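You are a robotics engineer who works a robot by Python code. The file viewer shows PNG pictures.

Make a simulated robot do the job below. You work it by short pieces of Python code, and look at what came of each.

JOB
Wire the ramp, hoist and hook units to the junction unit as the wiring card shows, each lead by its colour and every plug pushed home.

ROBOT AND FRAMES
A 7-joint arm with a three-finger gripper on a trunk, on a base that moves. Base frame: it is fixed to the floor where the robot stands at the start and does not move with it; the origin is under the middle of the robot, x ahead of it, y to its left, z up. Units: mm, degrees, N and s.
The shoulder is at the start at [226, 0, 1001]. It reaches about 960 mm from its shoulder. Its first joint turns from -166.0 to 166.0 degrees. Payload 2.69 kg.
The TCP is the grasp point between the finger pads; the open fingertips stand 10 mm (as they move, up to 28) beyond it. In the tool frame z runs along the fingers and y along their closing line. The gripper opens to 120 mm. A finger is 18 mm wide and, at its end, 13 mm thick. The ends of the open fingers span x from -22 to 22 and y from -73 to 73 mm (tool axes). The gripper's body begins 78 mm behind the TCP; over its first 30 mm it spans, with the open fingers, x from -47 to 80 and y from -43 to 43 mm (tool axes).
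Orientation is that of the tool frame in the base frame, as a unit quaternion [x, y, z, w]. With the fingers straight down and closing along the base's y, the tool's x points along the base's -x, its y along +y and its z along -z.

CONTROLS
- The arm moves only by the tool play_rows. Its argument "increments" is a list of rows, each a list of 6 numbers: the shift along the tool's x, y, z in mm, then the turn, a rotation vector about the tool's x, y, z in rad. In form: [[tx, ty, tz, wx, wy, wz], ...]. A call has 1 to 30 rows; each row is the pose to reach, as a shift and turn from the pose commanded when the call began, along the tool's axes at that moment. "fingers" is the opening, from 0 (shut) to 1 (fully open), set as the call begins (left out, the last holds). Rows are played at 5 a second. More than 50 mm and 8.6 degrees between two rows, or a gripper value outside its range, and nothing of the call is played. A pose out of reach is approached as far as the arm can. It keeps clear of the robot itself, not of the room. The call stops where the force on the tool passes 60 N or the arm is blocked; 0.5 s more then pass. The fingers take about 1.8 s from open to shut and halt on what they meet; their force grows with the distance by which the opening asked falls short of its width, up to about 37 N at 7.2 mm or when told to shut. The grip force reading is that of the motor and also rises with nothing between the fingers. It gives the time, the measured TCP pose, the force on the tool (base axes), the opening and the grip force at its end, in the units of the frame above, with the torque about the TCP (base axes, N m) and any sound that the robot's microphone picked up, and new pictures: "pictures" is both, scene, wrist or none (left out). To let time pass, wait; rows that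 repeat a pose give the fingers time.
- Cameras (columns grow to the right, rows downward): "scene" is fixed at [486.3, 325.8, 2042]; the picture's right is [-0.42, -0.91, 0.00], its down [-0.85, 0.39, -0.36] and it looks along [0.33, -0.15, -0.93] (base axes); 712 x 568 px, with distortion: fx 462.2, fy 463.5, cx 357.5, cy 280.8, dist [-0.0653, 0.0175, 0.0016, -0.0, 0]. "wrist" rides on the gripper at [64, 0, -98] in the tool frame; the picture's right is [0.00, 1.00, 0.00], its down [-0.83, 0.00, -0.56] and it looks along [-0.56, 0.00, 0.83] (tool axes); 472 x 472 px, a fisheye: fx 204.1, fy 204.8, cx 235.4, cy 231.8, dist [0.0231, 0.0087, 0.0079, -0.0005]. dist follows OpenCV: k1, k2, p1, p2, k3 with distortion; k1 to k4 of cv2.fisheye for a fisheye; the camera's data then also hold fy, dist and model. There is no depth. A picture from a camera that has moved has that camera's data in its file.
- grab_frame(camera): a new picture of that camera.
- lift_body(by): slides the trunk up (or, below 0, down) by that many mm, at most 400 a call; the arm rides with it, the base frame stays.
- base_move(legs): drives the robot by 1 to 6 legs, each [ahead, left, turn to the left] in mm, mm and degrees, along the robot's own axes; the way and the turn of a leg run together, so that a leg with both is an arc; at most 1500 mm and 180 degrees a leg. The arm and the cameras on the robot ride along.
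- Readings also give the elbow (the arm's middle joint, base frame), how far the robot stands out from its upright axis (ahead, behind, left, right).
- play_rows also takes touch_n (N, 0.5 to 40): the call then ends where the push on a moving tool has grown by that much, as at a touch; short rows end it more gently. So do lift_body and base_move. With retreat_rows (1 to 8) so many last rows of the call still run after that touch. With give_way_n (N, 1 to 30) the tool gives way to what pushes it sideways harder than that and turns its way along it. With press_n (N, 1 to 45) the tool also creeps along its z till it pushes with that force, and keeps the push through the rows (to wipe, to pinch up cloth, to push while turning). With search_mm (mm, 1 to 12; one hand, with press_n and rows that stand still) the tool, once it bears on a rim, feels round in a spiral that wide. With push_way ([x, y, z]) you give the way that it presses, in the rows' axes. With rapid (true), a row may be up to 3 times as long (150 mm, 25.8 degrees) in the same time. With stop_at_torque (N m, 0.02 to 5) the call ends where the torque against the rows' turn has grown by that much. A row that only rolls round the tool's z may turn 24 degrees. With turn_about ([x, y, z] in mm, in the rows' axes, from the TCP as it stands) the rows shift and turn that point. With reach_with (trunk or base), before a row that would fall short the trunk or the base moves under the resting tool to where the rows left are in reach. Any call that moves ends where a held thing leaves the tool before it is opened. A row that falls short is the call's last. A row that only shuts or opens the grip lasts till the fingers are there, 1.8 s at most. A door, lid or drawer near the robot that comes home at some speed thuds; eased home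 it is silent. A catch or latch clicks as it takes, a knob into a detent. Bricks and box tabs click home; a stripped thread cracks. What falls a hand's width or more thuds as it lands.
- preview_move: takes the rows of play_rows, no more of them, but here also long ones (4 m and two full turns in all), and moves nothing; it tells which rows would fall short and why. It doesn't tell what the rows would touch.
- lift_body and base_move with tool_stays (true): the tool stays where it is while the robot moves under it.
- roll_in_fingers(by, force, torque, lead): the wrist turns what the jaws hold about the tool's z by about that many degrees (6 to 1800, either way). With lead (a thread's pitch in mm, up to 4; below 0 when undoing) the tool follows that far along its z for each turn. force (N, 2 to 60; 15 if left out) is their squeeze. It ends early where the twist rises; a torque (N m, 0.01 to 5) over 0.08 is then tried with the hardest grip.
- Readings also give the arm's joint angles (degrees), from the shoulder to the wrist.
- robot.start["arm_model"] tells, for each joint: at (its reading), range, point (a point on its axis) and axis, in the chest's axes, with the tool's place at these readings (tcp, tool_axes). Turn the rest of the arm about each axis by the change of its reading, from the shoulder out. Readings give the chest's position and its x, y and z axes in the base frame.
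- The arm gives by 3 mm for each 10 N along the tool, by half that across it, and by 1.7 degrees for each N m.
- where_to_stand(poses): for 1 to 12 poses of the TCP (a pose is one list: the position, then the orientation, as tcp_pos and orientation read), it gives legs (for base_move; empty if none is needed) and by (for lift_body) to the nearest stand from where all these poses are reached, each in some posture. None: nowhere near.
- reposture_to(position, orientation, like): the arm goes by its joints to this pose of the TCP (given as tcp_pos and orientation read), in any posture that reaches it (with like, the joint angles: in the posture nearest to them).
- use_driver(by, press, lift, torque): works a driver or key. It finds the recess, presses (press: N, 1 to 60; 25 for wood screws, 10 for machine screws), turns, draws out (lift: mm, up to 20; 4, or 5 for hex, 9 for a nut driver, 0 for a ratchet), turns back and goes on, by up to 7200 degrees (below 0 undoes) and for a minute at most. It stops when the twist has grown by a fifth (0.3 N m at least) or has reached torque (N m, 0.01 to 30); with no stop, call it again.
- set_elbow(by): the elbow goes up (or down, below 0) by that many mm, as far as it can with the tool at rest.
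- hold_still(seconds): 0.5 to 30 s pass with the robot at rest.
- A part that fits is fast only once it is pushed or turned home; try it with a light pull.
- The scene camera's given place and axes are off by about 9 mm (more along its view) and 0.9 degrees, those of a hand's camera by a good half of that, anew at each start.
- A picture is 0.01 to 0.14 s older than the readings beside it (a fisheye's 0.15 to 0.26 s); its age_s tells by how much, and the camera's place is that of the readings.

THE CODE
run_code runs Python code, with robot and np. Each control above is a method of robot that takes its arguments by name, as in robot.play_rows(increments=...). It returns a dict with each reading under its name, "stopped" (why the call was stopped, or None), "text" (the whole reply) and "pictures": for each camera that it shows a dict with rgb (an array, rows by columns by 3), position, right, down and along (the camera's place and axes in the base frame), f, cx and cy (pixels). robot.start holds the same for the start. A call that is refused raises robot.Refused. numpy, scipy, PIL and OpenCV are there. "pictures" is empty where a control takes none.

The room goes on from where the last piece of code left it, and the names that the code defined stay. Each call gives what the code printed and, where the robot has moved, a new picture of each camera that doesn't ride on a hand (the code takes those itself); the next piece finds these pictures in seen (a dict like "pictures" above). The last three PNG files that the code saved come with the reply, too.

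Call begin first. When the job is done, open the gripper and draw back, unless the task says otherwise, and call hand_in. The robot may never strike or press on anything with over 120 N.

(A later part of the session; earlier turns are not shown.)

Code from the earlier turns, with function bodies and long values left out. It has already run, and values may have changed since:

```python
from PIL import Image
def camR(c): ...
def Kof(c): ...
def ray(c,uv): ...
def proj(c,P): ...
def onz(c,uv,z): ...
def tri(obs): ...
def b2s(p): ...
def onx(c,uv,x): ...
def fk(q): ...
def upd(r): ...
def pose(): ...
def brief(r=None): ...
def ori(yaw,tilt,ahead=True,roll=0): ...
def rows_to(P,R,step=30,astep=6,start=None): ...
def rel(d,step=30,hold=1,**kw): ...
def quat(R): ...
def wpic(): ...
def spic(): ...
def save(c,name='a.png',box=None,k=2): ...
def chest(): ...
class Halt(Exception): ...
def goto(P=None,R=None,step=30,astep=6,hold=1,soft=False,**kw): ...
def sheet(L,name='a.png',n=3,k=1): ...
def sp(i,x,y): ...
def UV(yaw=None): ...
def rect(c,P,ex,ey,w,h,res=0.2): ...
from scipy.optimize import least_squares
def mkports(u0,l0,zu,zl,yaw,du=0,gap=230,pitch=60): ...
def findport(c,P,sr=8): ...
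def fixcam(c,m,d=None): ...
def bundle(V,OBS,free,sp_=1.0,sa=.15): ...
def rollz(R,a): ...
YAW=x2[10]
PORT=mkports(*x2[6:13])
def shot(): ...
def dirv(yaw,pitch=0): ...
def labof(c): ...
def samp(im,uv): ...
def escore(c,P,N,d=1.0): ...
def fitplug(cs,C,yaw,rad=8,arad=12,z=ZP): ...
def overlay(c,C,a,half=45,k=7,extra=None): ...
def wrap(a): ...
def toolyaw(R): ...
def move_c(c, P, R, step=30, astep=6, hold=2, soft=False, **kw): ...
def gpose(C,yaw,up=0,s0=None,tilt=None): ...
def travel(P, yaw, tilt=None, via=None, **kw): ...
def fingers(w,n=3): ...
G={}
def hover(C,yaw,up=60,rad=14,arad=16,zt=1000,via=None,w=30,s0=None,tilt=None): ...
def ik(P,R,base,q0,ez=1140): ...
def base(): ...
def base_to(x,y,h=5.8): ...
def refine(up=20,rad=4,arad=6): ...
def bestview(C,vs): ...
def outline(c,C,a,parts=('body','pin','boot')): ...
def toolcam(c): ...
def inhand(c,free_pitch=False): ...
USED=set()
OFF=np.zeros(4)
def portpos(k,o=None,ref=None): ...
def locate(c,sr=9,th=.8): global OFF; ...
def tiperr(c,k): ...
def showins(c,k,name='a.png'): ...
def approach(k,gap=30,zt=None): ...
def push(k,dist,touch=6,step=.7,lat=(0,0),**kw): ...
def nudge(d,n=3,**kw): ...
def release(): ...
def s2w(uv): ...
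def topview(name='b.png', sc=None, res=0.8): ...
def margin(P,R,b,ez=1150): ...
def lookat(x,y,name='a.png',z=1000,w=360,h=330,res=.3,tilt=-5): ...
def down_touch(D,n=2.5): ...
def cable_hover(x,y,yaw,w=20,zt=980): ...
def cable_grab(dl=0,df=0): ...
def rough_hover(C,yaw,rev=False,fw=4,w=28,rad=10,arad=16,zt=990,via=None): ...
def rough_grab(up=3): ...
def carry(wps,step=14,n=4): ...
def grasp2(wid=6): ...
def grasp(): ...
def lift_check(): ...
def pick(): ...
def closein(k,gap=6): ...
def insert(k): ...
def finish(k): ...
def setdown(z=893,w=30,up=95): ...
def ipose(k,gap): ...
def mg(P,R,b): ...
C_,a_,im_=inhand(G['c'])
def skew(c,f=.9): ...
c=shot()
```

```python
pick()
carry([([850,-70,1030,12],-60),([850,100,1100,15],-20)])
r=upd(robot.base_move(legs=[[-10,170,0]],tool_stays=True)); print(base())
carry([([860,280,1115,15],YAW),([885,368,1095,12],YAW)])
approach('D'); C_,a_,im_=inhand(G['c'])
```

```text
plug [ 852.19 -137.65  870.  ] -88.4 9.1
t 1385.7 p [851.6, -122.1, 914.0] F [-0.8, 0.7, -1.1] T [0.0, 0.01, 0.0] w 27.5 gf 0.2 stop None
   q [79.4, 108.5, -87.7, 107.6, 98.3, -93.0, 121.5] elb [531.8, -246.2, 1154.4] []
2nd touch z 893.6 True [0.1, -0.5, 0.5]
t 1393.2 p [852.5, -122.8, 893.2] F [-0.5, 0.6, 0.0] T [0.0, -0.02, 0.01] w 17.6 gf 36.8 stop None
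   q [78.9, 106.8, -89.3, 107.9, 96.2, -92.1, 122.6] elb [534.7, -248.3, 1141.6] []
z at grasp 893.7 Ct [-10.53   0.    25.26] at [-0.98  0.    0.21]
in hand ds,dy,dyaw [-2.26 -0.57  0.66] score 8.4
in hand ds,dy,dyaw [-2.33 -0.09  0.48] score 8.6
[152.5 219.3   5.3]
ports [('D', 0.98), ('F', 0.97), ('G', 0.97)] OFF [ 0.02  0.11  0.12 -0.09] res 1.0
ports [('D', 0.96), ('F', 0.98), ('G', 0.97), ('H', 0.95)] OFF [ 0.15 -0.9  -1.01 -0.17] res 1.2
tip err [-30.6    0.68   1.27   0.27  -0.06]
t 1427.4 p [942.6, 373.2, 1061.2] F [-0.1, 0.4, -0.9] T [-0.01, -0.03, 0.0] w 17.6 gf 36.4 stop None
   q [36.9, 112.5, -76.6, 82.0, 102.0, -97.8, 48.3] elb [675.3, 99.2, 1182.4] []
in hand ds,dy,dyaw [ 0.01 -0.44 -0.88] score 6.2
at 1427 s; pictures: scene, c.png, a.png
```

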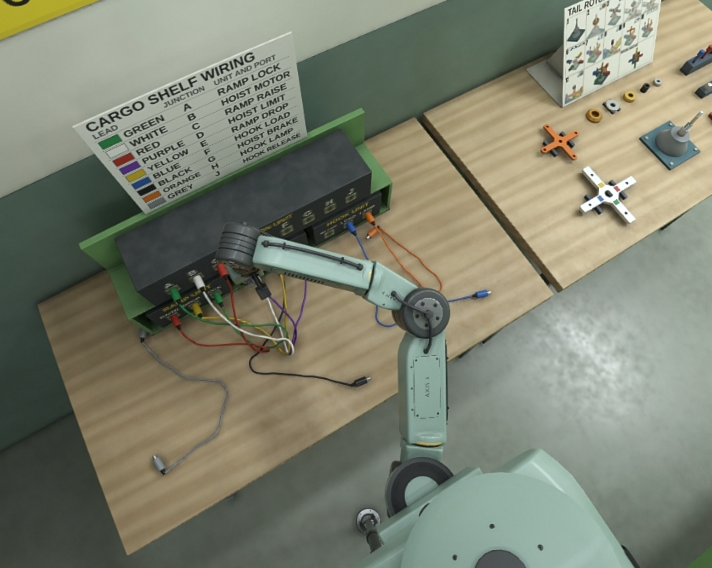

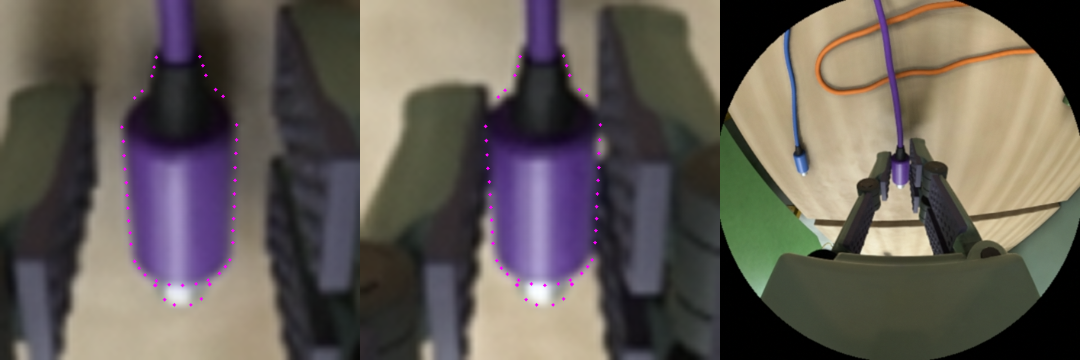

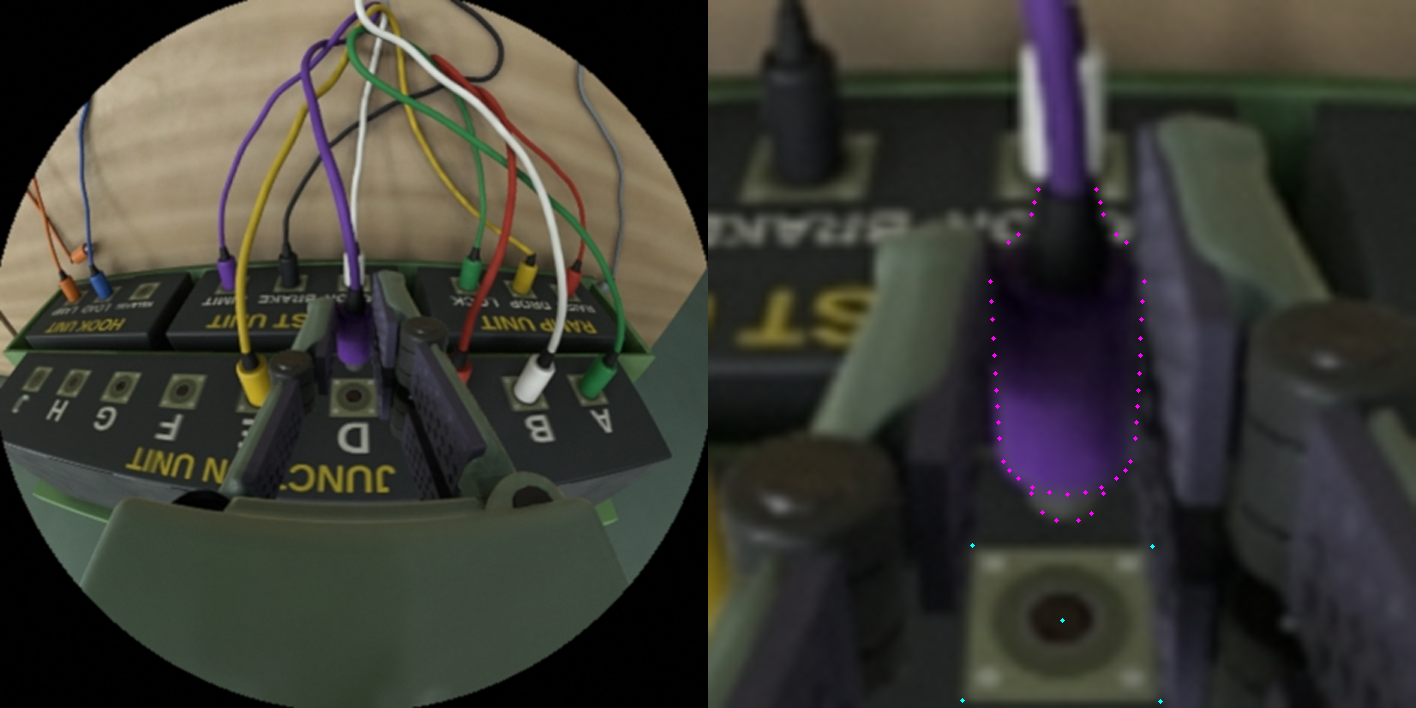

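```python
insert('D')
travel([800,100,1130],YAW); goto([720,-150,1050]); topview()
```

```text
ports [('F', 0.97), ('G', 0.96), ('H', 0.94)] OFF [ 0.39 -0.11 -0.3  -0.03] res 0.5
tip err [-6.47  0.09 -1.01 -0.27 -0.14]
push F(u,l,z) [-1.34 -0.37 -0.2 ] | ["stopped in row 13: the force on the tool changed by as much as was asked; the commanded pose now lies on the row's line, as far along as the tool got"]
seated [ 9.12  1.53  3.48 -0.06 -1.48] snap True T [-0.05, 0.48, 0.04]
depth:force -1.7:0,0,0 z64| -0.3:-2,1,-2 z63| 0.1:-2,0,-1 z63| 1.8:-4,0,-1 z63| 2.4:-5,1,-2 z64| 3.6:-5,1,-1 z64| 4.1:-7,1,-2 z64| 4.3:-8,1,-2 z64| 5.0:-12,-0,-0 z63| 5.4:-13,1,0 z63| 6.4:-11,-1,-1 z65| 8.0:-12,-1,-1 z63*| 9.1:-12,0,-0 z64| 9.1:-16,0,-1 z64| 9.2:-20,1,-1 z64| 9.1:-5,2,-1 z64| 9.1:-1,2,-1 z63| 8.6:1,2,2 z64| 8.7:4,2,-0 z64| 8.7:4,1,1 z64|
t 1449.3 p [981.6, 376.4, 1063.4] F [0.4, 0.0, 0.5] T [0.03, -0.03, 0.0] w 29.1 gf 0.1 stop None
   q [31.2, 111.3, -78.1, 71.4, 98.8, -98.8, 43.1] elb [691.7, 130.5, 1174.7] []
ports [('F', 0.97), ('G', 0.97), ('H', 0.91)] OFF [ 1.01  1.48 -1.1  -0.02] res 1.0
at 1458 s; pictures: scene, a.png, b.png
```

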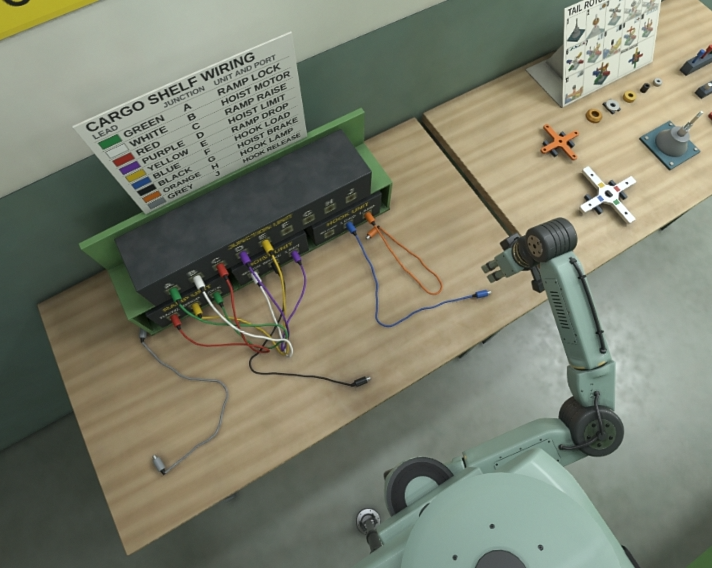

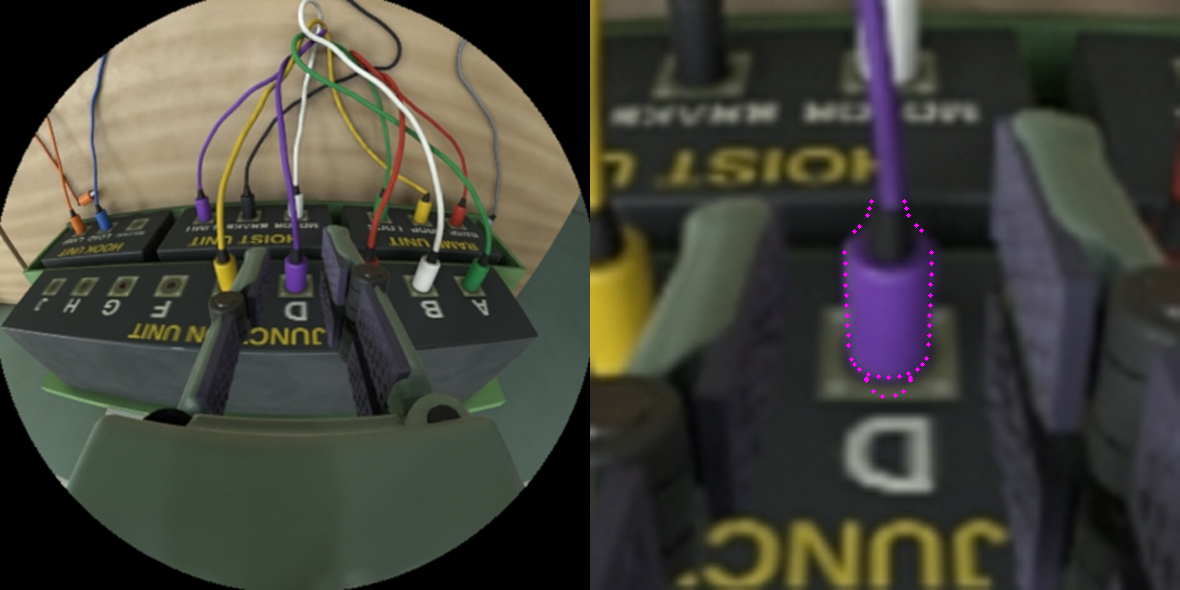

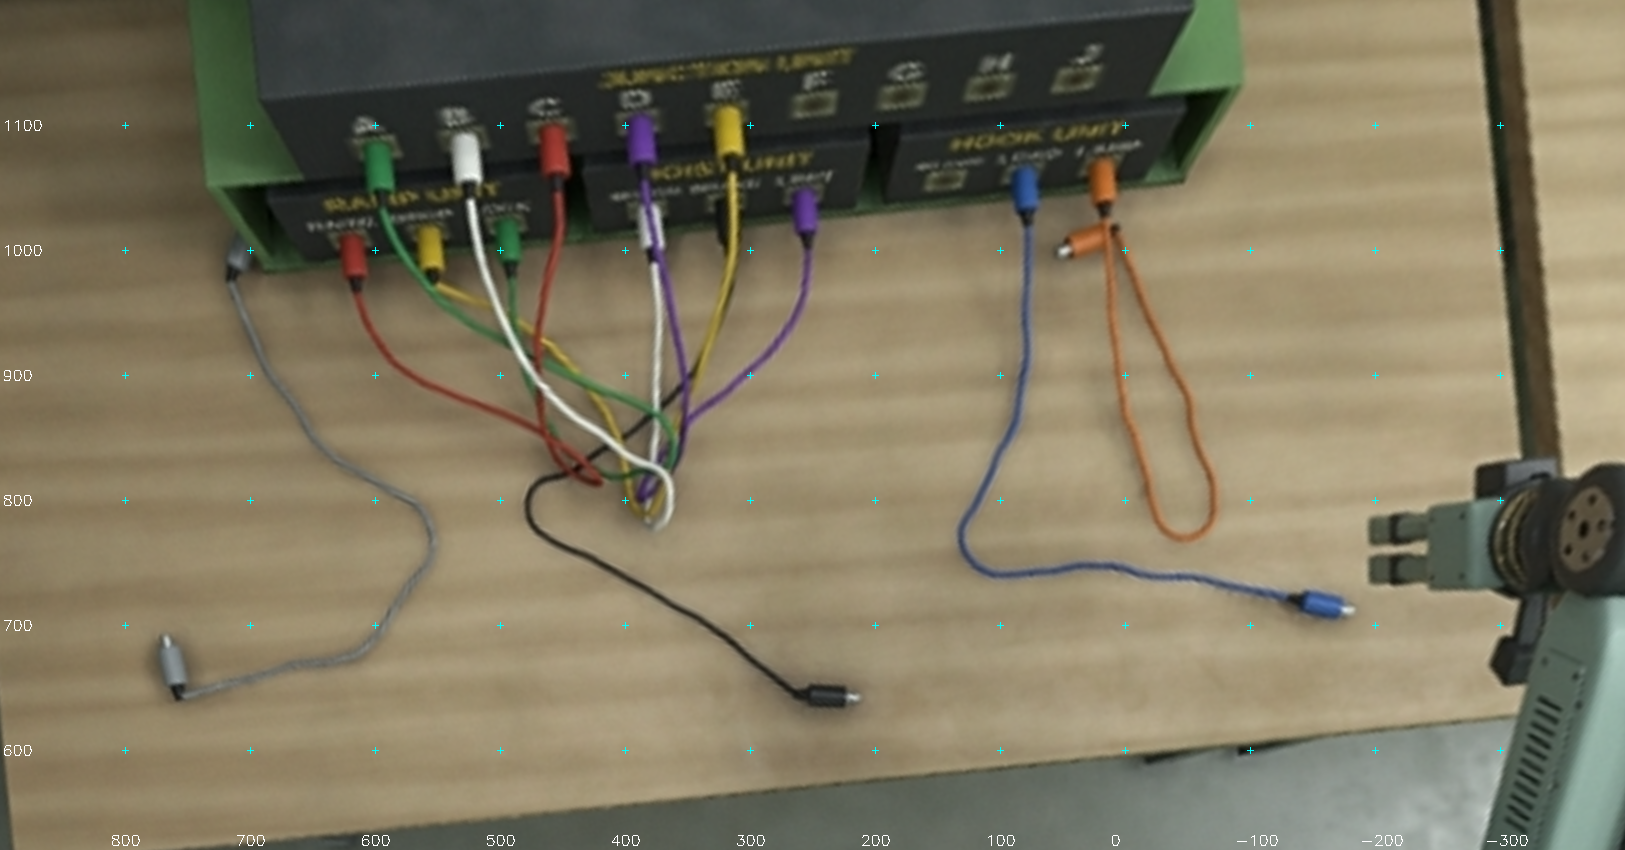

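```python
goto([680,60,1100]); base_to(70,520); brief()
print(mg(*gpose([668,762],10),base()))
hover([667,761],10,zt=1000,w=27)
```

```text
base [ 68.3 511.2   5.9] None
t 1463.4 p [600.0, 356.2, 1097.3] F [0.1, -0.4, 0.7] T [0.04, -0.03, 0.02] w 29.1 gf 0.0 stop None
   q [107.9, 109.8, -51.7, 118.3, 123.0, -99.9, 23.0] elb [251.7, 209.2, 1182.2] []
(21, array([ 37., 108., -84., 126.,  96., -83.,  86.]))
plug [666.07 758.99 870.  ] 12.8 4.1
t 1468.1 p [653.6, 758.5, 952.1] F [0.0, -0.2, -0.1] T [-0.01, -0.03, -0.01] w 27.4 gf 0.1 stop None
   q [37.4, 106.4, -74.4, 123.7, 100.3, -92.2, 84.7] elb [604.0, 387.7, 1149.8] []
at 1468 s; pictures: scene, a.png
```

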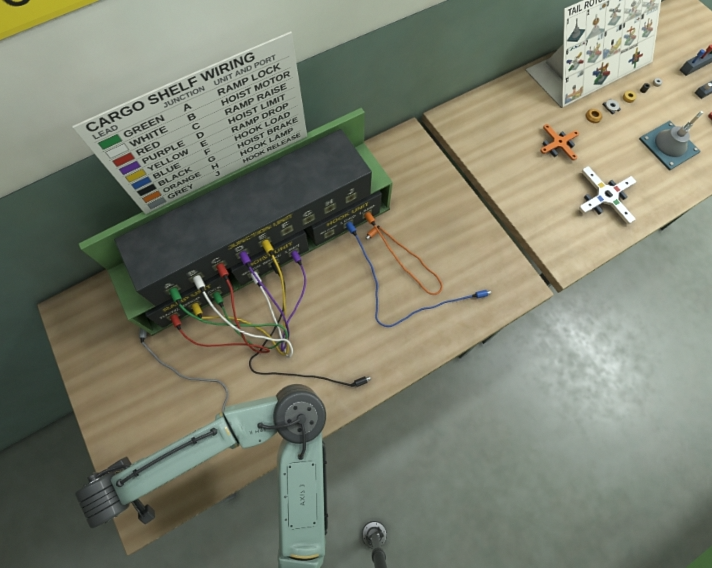

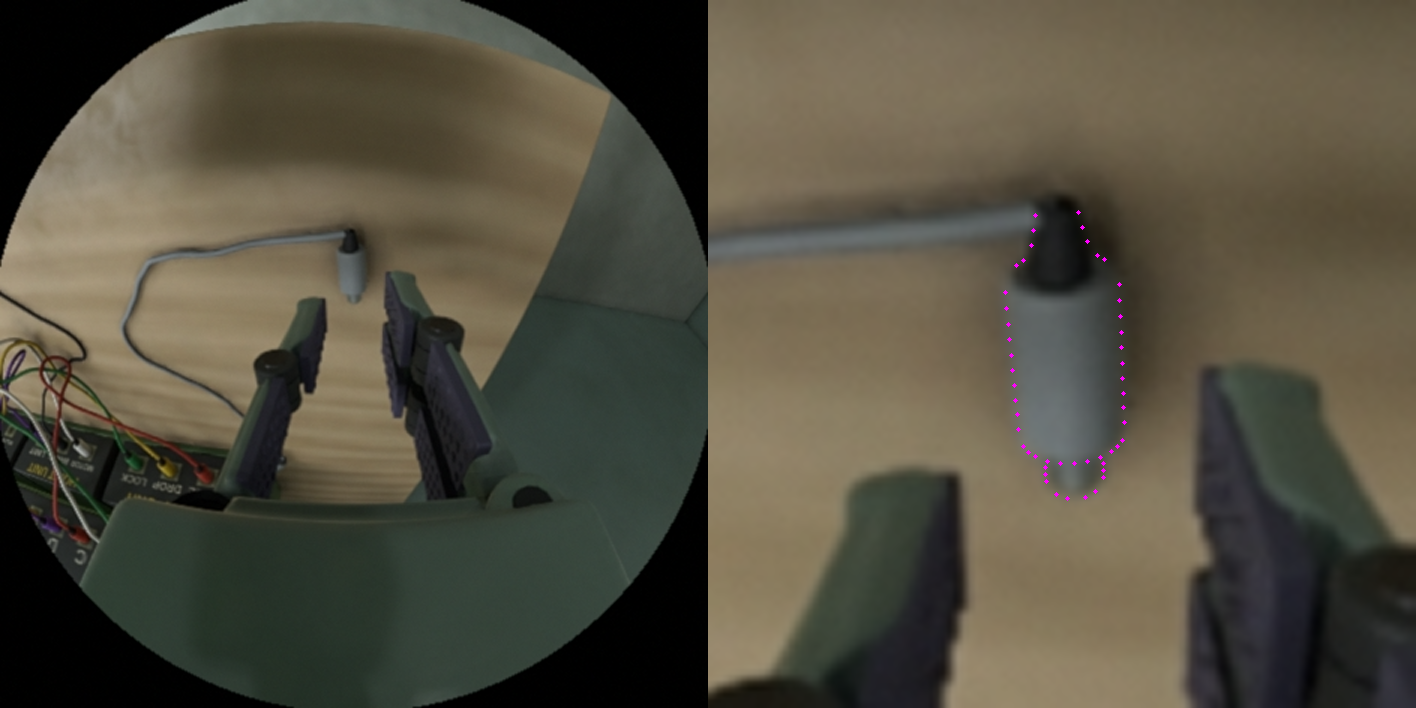

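```python
pick()
carry([([680,750,1020,15],10),([700,740,1220,45],YAW),([730,730,1390,65],YAW),([750,715,1530,78],YAW)],n=3); brief()
upd(robot.hold_still(seconds=3))
```

```text
plug [665.94 759.77 870.  ] 12.4 4.2
t 1469.6 p [649.8, 754.9, 913.4] F [0.4, 0.1, -0.3] T [0.0, 0.0, -0.01] w 27.4 gf 0.0 stop None
   q [37.9, 103.8, -79.2, 126.5, 95.8, -89.1, 83.2] elb [604.0, 383.3, 1128.1] []
2nd touch z 894.1 True [-0.6, -0.2, 0.3]
t 1476.4 p [652.1, 754.2, 894.7] F [0.9, -0.1, -0.1] T [0.02, -0.01, -0.02] w 17.5 gf 36.9 stop None
   q [38.2, 102.3, -81.3, 127.6, 92.8, -88.0, 84.3] elb [611.0, 381.0, 1121.3] []
z at grasp 894.5 Ct [-10.28   0.    25.55] at [-0.98  0.    0.21]
in hand ds,dy,dyaw [-1.71  1.52 -0.3 ] score 4.0
in hand ds,dy,dyaw [-2.21 -0.46 -1.38] score 4.7
t 1505.4 p [749.9, 713.6, 1530.2] F [0.9, 0.4, -1.4] T [0.0, 0.02, 0.01] w 17.5 gf 37.1 stop None
   q [13.1, 123.8, -28.2, 77.6, 34.0, -110.9, 33.3] elb [575.8, 520.0, 1262.8] []
at 1508 s; pictures: scene, a.png, c.png
```

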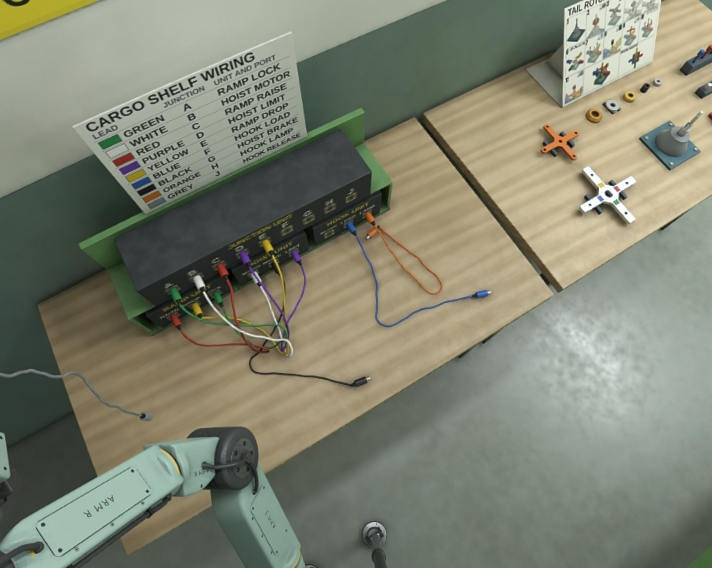

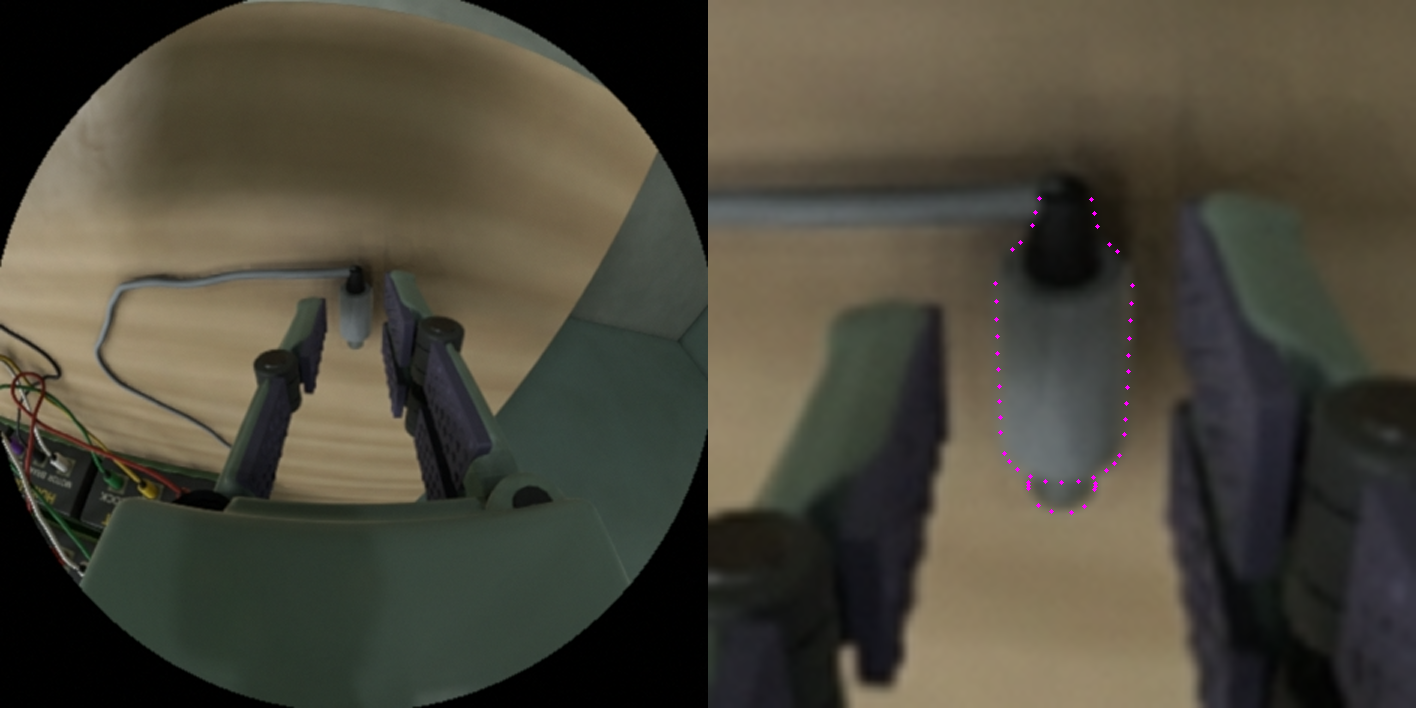

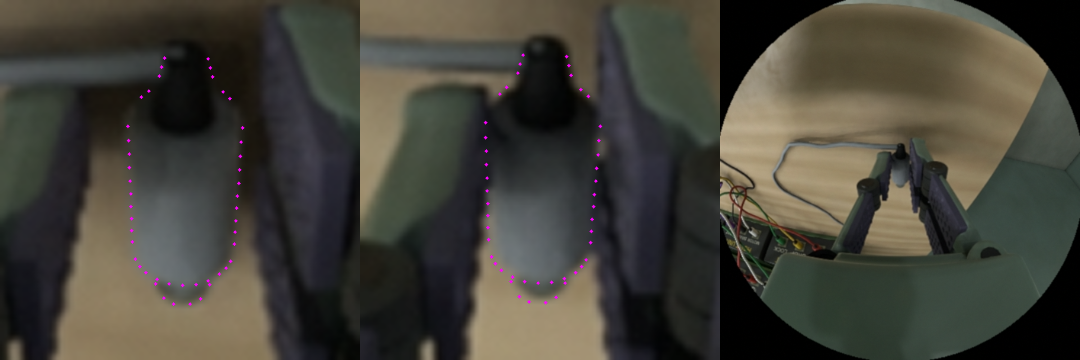

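```python
carry([([700,650,1535,78],YAW)])
r=upd(robot.base_move(legs=[[0,-560,0]])); print(base()); brief()
r=upd(robot.base_move(legs=[[60,0,0]])); print(base()); brief()
upd(robot.hold_still(seconds=3))
```

```text
t 1511.1 p [715.6, 670.5, 1532.8] F [0.7, -0.5, -0.6] T [0.0, 0.01, 0.0] w 17.5 gf 36.5 stop None
   q [19.1, 123.8, -22.9, 83.5, 38.0, -115.2, 33.7] elb [571.5, 488.9, 1266.7] ['out of reach, approached as far as the arm can: row 5 (row 5: joint 2, 6 at its end (1 is at the shoulder); short by 14.0 mm and 0.0 degrees)']
Traceback (most recent call last):
  File "code84", line 2, in <module>
    carry([([700,650,1535,78],YAW)])
    ~~~~~^^^^^^^^^^^^^^^^^^^^^^^^^^^
  File "code43", line 7, in carry
    travel(P[:3],yaw,tilt=tl,step=step,astep=4,touch_n=n)
    ~~~~~~^^^^^^^^^^^^^^^^^^^^^^^^^^^^^^^^^^^^^^^^^^^^^^^
  File "code19", line 22, in travel
    goto(p0+(np.array(P)-p0)*i/n,ori(y0+dy*i/n,tilt,False),hold=1 if i==n else 0,**kw)
    ~~~~^^^^^^^^^^^^^^^^^^^^^^^^^^^^^^^^^^^^^^^^^^^^^^^^^^^^^^^^^^^^^^^^^^^^^^^^^^^^^^
  File "code7", line 11, in goto
    brief(); raise Halt(str(r['stopped']))
             ^^^^^^^^^^^^^^^^^^^^^^^^^^^^^
Halt: None
at 1511 s; pictures: scene
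```

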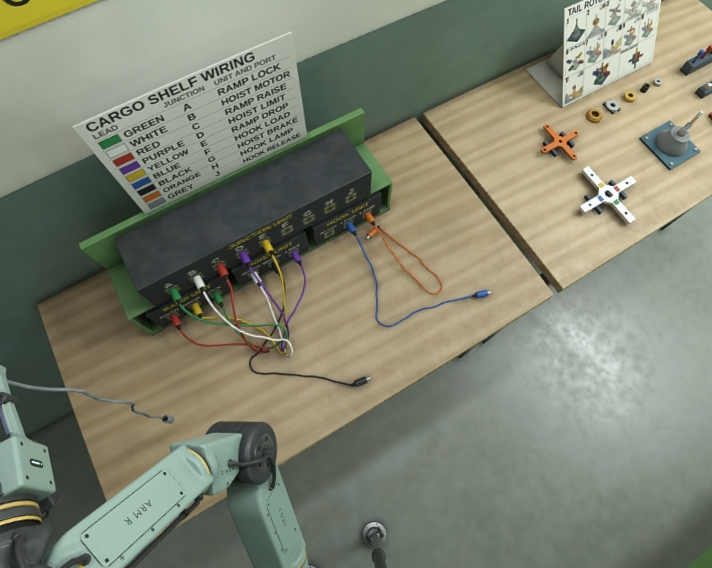

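```python
r=upd(robot.base_move(legs=[[-45,0,0],[0,-560,0]])); print(base()); brief()
upd(robot.hold_still(seconds=3))
```

```text
[ 83.5 -45.9   6.7]
t 1517.5 p [730.5, 118.0, 1532.0] F [-0.3, -0.2, -0.3] T [-0.01, 0.01, 0.02] w 17.5 gf 36.8 stop None
   q [19.1, 123.8, -22.9, 83.5, 38.0, -115.2, 33.7] elb [585.4, -65.8, 1266.0] []
at 1521 s; pictures: scene
```

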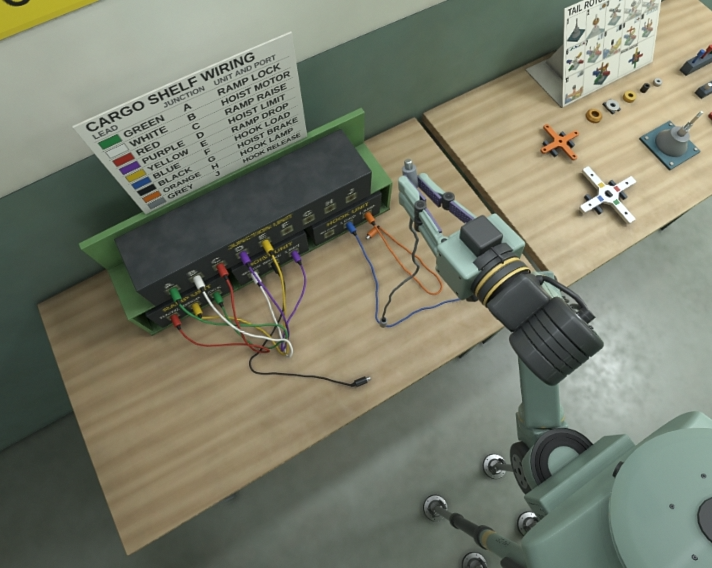

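```python
carry([([800,0,1525,78],YAW),([860,-150,1520,78],YAW)])
r=upd(robot.base_move(legs=[[90,0,0]],tool_stays=True)); print(base()); upd(robot.hold_still(seconds=3))
carry([([865,-70,1430,70],YAW),([870,100,1300,55],YAW),([885,160,1130,25],YAW),([925,135,1010,12],YAW)])
approach('RELEASE'); C_,a_,im_=inhand(G['c']); Image.fromarray(im_).save('c.png')
```

```text
[175.2 -37.    6.6]
ports [('RELEASE', 0.98)] OFF [2.09 0.46 0.07 0.  ] res 0.0
ports [('RELEASE', 0.95)] OFF [-1.6  -1.97 -0.04  0.  ] res 0.0
tip err [-26.61   0.59  -2.32  -0.17   0.08]
t 1574.2 p [968.2, 144.6, 930.3] F [-0.1, -0.4, -0.3] T [0.0, 0.0, 0.0] w 17.5 gf 36.2 stop None
   q [37.0, 98.3, -80.3, 91.6, 88.2, -92.4, 55.7] elb [722.0, -158.8, 1095.6] []
in hand ds,dy,dyaw [ 0.38 -0.43 -1.46] score 4.6
at 1574 s; pictures: scene, a.png, c.png
```

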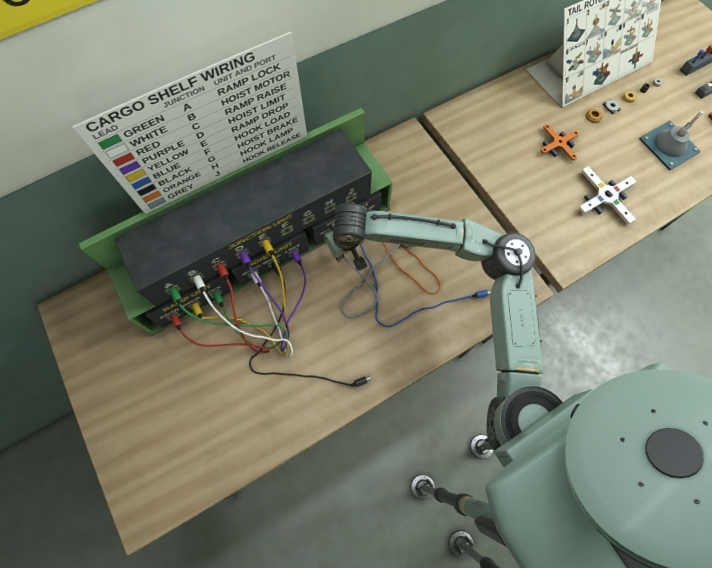

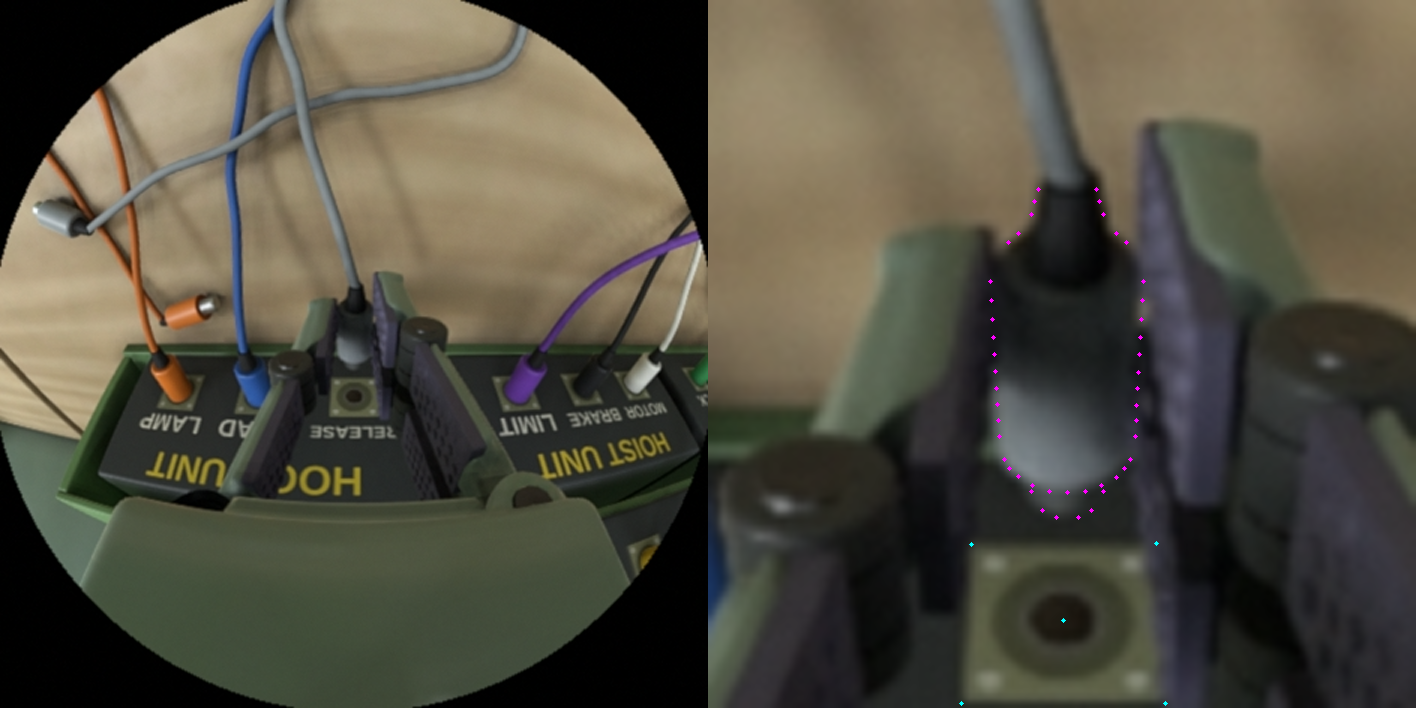

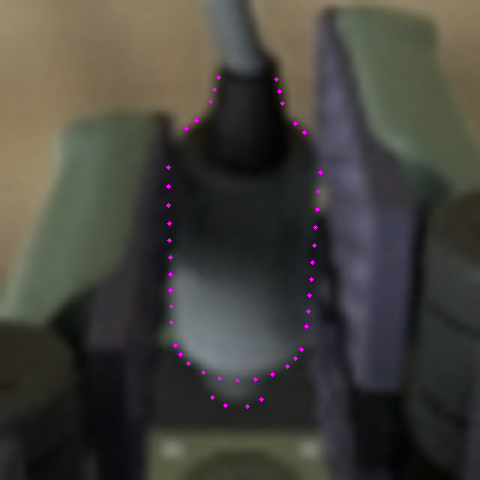

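```python
def locate(c,sr=9,th=.8):
    global OFF
    for it in range(2):
        ob=[]
        for k in PORT:
            if k in USED: continue
            P=portpos(k)
            if np.linalg.norm(P-c['position'])>330: continue
            f=findport(c,P,sr if it==0 else 3)
            if f and f[1]>th: ob.append((k,f[0],f[1]))
        if not ob: print('no ports seen'); return None
        def f(o): return np.r_[np.concatenate([(proj(c,portpos(k,o))-uv)/(.15 if sc>.9 else .4) for k,uv,sc in ob]),(o-np.array([0,0,-.1,-.05]))/np.array([.9,.9,.7,.12])]
        r=least_squares(f,OFF); OFF=r.x
    print('ports',[(k,round(sc,2)) for k,_,sc in ob],'OFF',OFF,'res',np.abs(r.fun[:-4]).max().round(1))
    return OFF
skew(G['c'],.7); locate(G['c'],5)
for g in (33,29):
    move_c(G['c'],*ipose('RELEASE',g)); c=shot(); locate(c,5); G['c']=c; print(tiperr(c,'RELEASE'))
insert('RELEASE')
rel([-40,-40,0]); cA=lookat(880,0,'b.png',z=1030,w=500,h=400,res=.42)
```

```text
in hand ds,dy,dyaw [ 0.38 -0.43 -1.46] score 4.6
ports [('RELEASE', 0.95)] OFF [-0.65 -1.96 -0.66 -0.05] res 0.3
ports [('RELEASE', 0.96)] OFF [ 0.65  0.74  0.48 -0.05] res 0.2
[-34.83  -0.34   1.24  -0.08   0.16]
ports [('RELEASE', 0.96)] OFF [-0.64  0.09 -0.66 -0.05] res 0.2
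[-29.56  -0.44  -0.5   -0.02   0.21]
no ports seen
tip err [-5.3   1.86  0.2   0.23 -0.24]
push F(u,l,z) [-4.55 -0.25  1.6 ] | []
seated [11.23 -0.09  1.88  0.4  -1.38] snap True T [-0.11, 0.64, 0.03]
depth:force 3.8:-5,-1,2 z33| 4.7:-5,0,2 z33| 5.1:-6,-1,2 z33| 5.7:-8,0,1 z32| 6.2:-11,-1,2 z32| 7.5:-13,-0,1 z32| 7.9:-14,-0,1 z32| 10.7:-10,1,0 z33*| 11.5:-10,0,-1 z34| 11.6:-13,-2,0 z34| 11.6:-17,-3,1 z34| 11.7:-19,-1,2 z34| 11.8:-22,-2,1 z34| 11.7:-7,1,2 z34| 11.7:-5,3,2 z34| 11.0:-2,3,2 z34| 11.1:1,3,0 z34| 11.0:5,3,-0 z34| 11.0:5,3,0 z34|
t 1598.4 p [1006.5, 148.2, 939.2] F [-0.1, 0.5, 0.2] T [0.0, -0.01, 0.02] w 29.0 gf 0.1 stop None
   q [32.6, 99.0, -80.9, 81.0, 88.9, -92.4, 48.1] elb [733.3, -132.6, 1100.1] []
no ports seen
at 1606 s; pictures: scene, a.png, b.png
```

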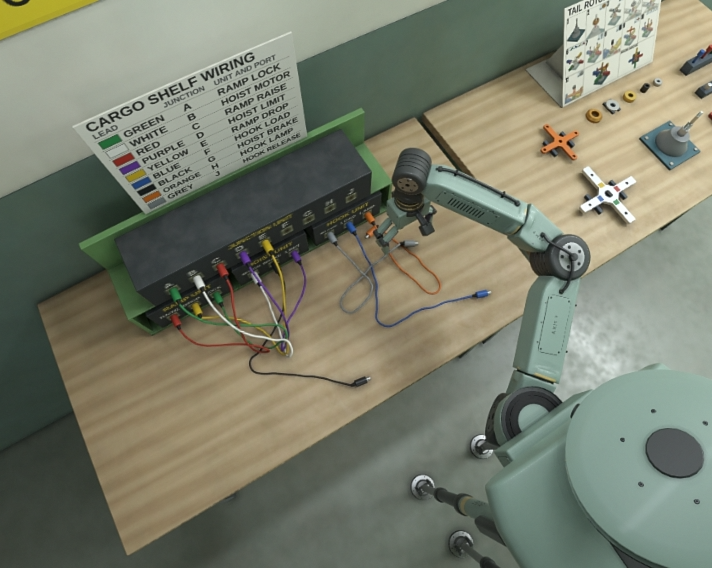

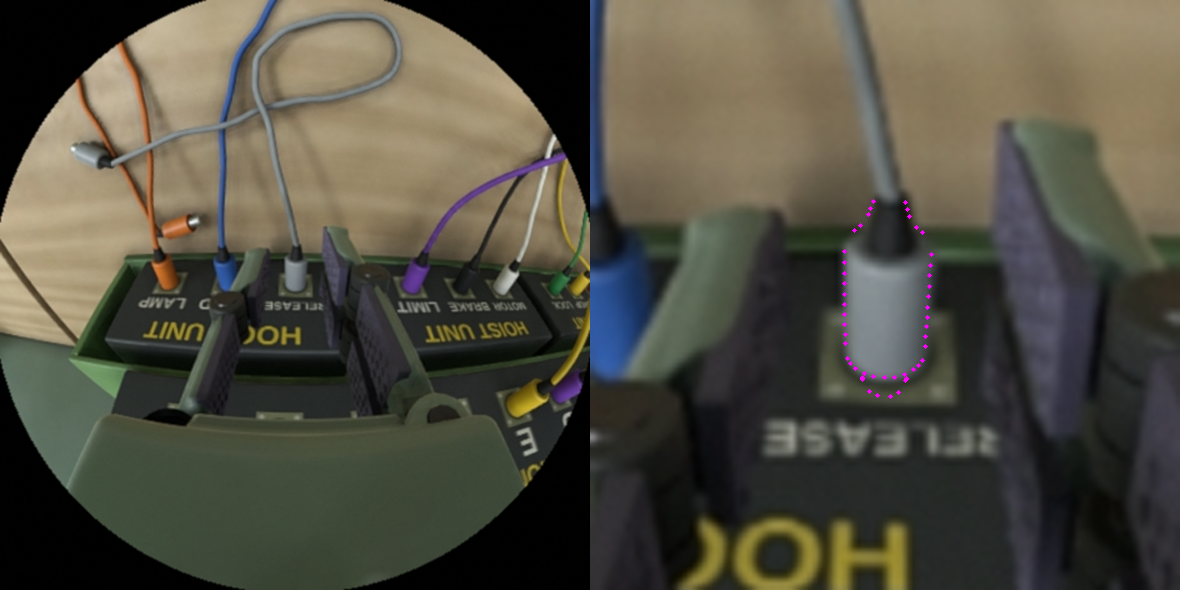

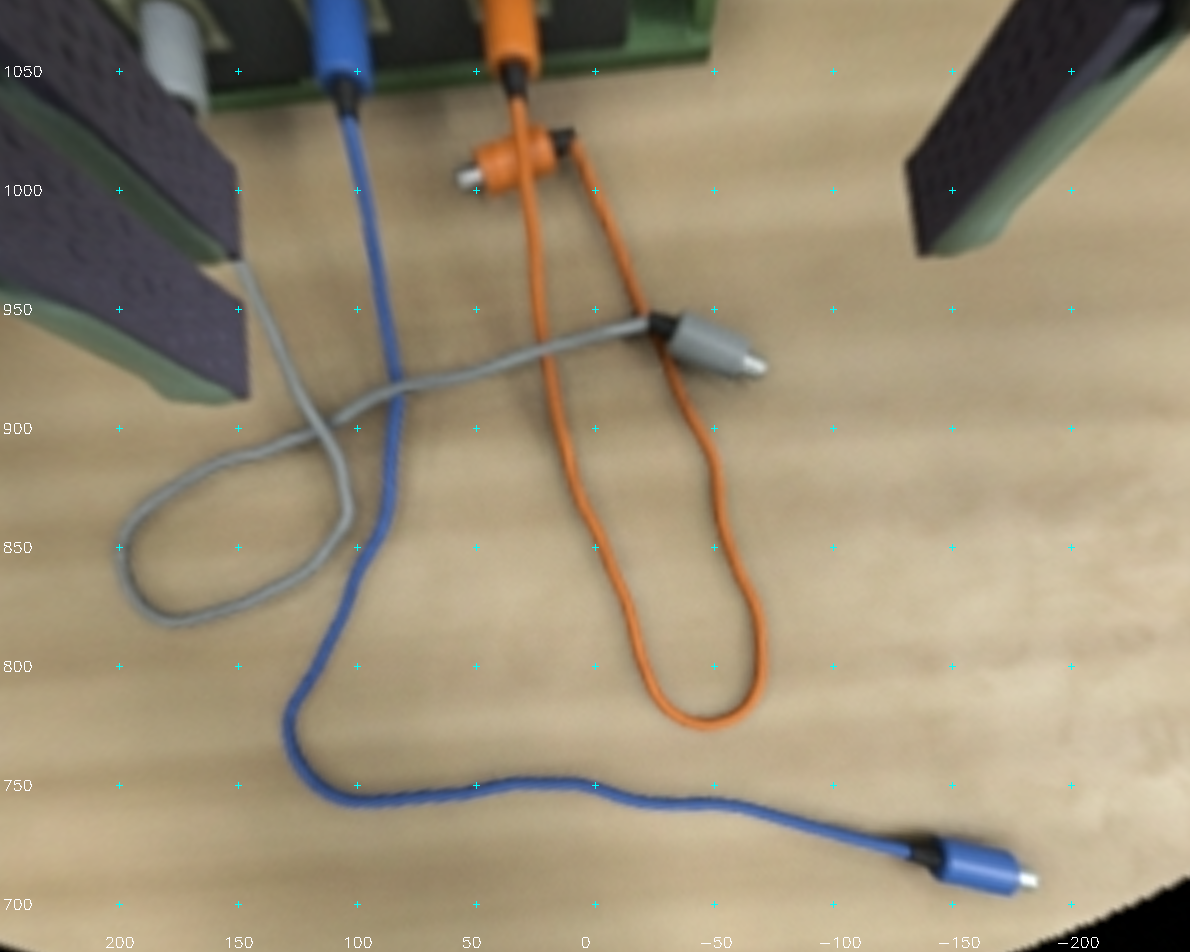

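```python
rough_hover([934,-47],-110,fw=7,w=28); rough_grab(up=6)
carry([([925,-65,925],-108),([905,-150,915],-100)]); setdown(895.5,up=70)
S0=16.2
hover([906,-143],-100,zt=960,w=28)
```

```text
plug [932.94 -45.1  870.  ] -112.1 4.5
t 1612.0 p [929.4, -52.9, 934.5] F [0.0, 0.2, 0.1] T [0.0, -0.01, 0.03] w 27.7 gf 0.1 stop None
   q [59.4, 109.1, -88.9, 92.7, 109.1, -90.1, 149.9] elb [633.2, -260.8, 1156.7] []
t 1616.2 p [930.8, -51.9, 895.9] F [0.5, -0.3, 0.4] T [0.01, -0.03, 0.01] w 18.1 gf 34.1 stop None
   q [59.3, 106.8, -92.0, 94.5, 106.6, -86.7, 152.9] elb [636.7, -262.9, 1142.1] []
plug [ 901.1  -138.02  870.  ] -89.7 4.7
t 1629.7 p [906.5, -127.7, 952.3] F [-0.7, -1.0, 0.2] T [0.02, 0.0, -0.03] w 27.9 gf 0.0 stop None
   q [63.9, 113.0, -90.0, 94.4, 104.8, -96.9, 136.1] elb [607.2, -268.6, 1178.9] []
at 1630 s; pictures: scene, a.png
```

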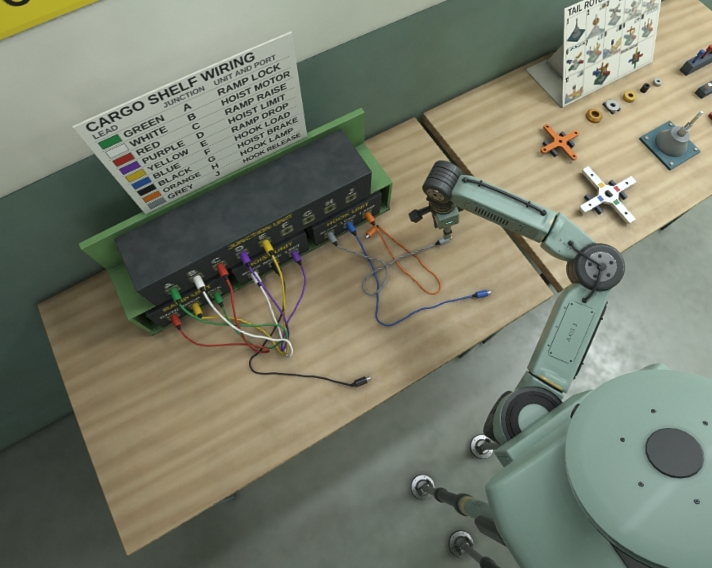

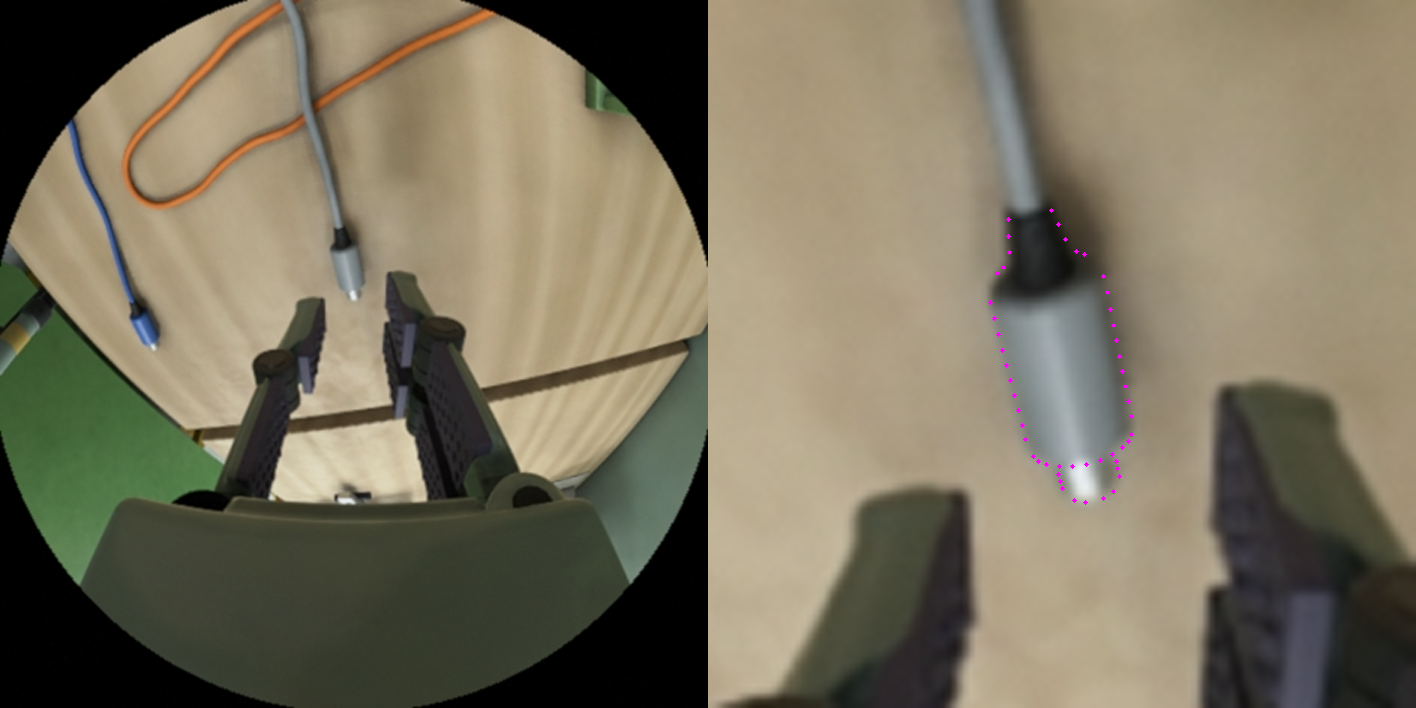

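```python
pick()
carry([([880,-90,1020,12],-60),([890,50,1080,12],YAW)])
approach('J'); C_,a_,im_=inhand(G['c'])
```

```text
plug [ 899.93 -136.06  870.  ] -89.4 4.8
t 1631.2 p [903.8, -121.6, 913.7] F [-0.1, -0.7, 0.0] T [0.0, -0.01, -0.02] w 27.9 gf 0.2 stop None
   q [64.9, 110.4, -91.9, 99.5, 100.8, -92.5, 129.8] elb [605.5, -276.8, 1163.6] []
2nd touch z 893.7 True [-0.1, 0.4, 0.2]
t 1638.4 p [899.0, -122.2, 893.5] F [-0.4, 0.7, 0.8] T [-0.03, -0.02, -0.01] w 17.4 gf 36.6 stop None
   q [65.4, 108.8, -92.8, 101.2, 98.9, -91.6, 130.5] elb [605.2, -283.8, 1151.2] []
z at grasp 893.7 Ct [-11.19   0.    25.43] at [-0.98  0.    0.21]
in hand ds,dy,dyaw [-2.9   0.78  0.19] score 4.2
in hand ds,dy,dyaw [-2.07 -0.37 -1.1 ] score 5.6
ports [('F', 0.98), ('G', 0.91), ('J', 0.98)] OFF [ 0.12  0.84 -0.86 -0.06] res 0.4
ports [('F', 0.97), ('G', 0.98), ('J', 0.94)] OFF [-0.03 -0.28 -0.9  -0.06] res 0.1
tip err [-28.93  -0.86  -1.74  -0.26   0.23]
t 1655.1 p [974.3, 72.8, 1059.4] F [0.1, 0.7, 0.0] T [0.02, -0.01, -0.03] w 17.4 gf 37.3 stop None
   q [43.1, 111.5, -75.5, 82.7, 101.4, -97.6, 44.2] elb [687.7, -178.9, 1175.6] []
in hand ds,dy,dyaw [ 0.04 -0.14 -2.08] score 4.4
at 1655 s; pictures: scene, c.png, a.png
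```

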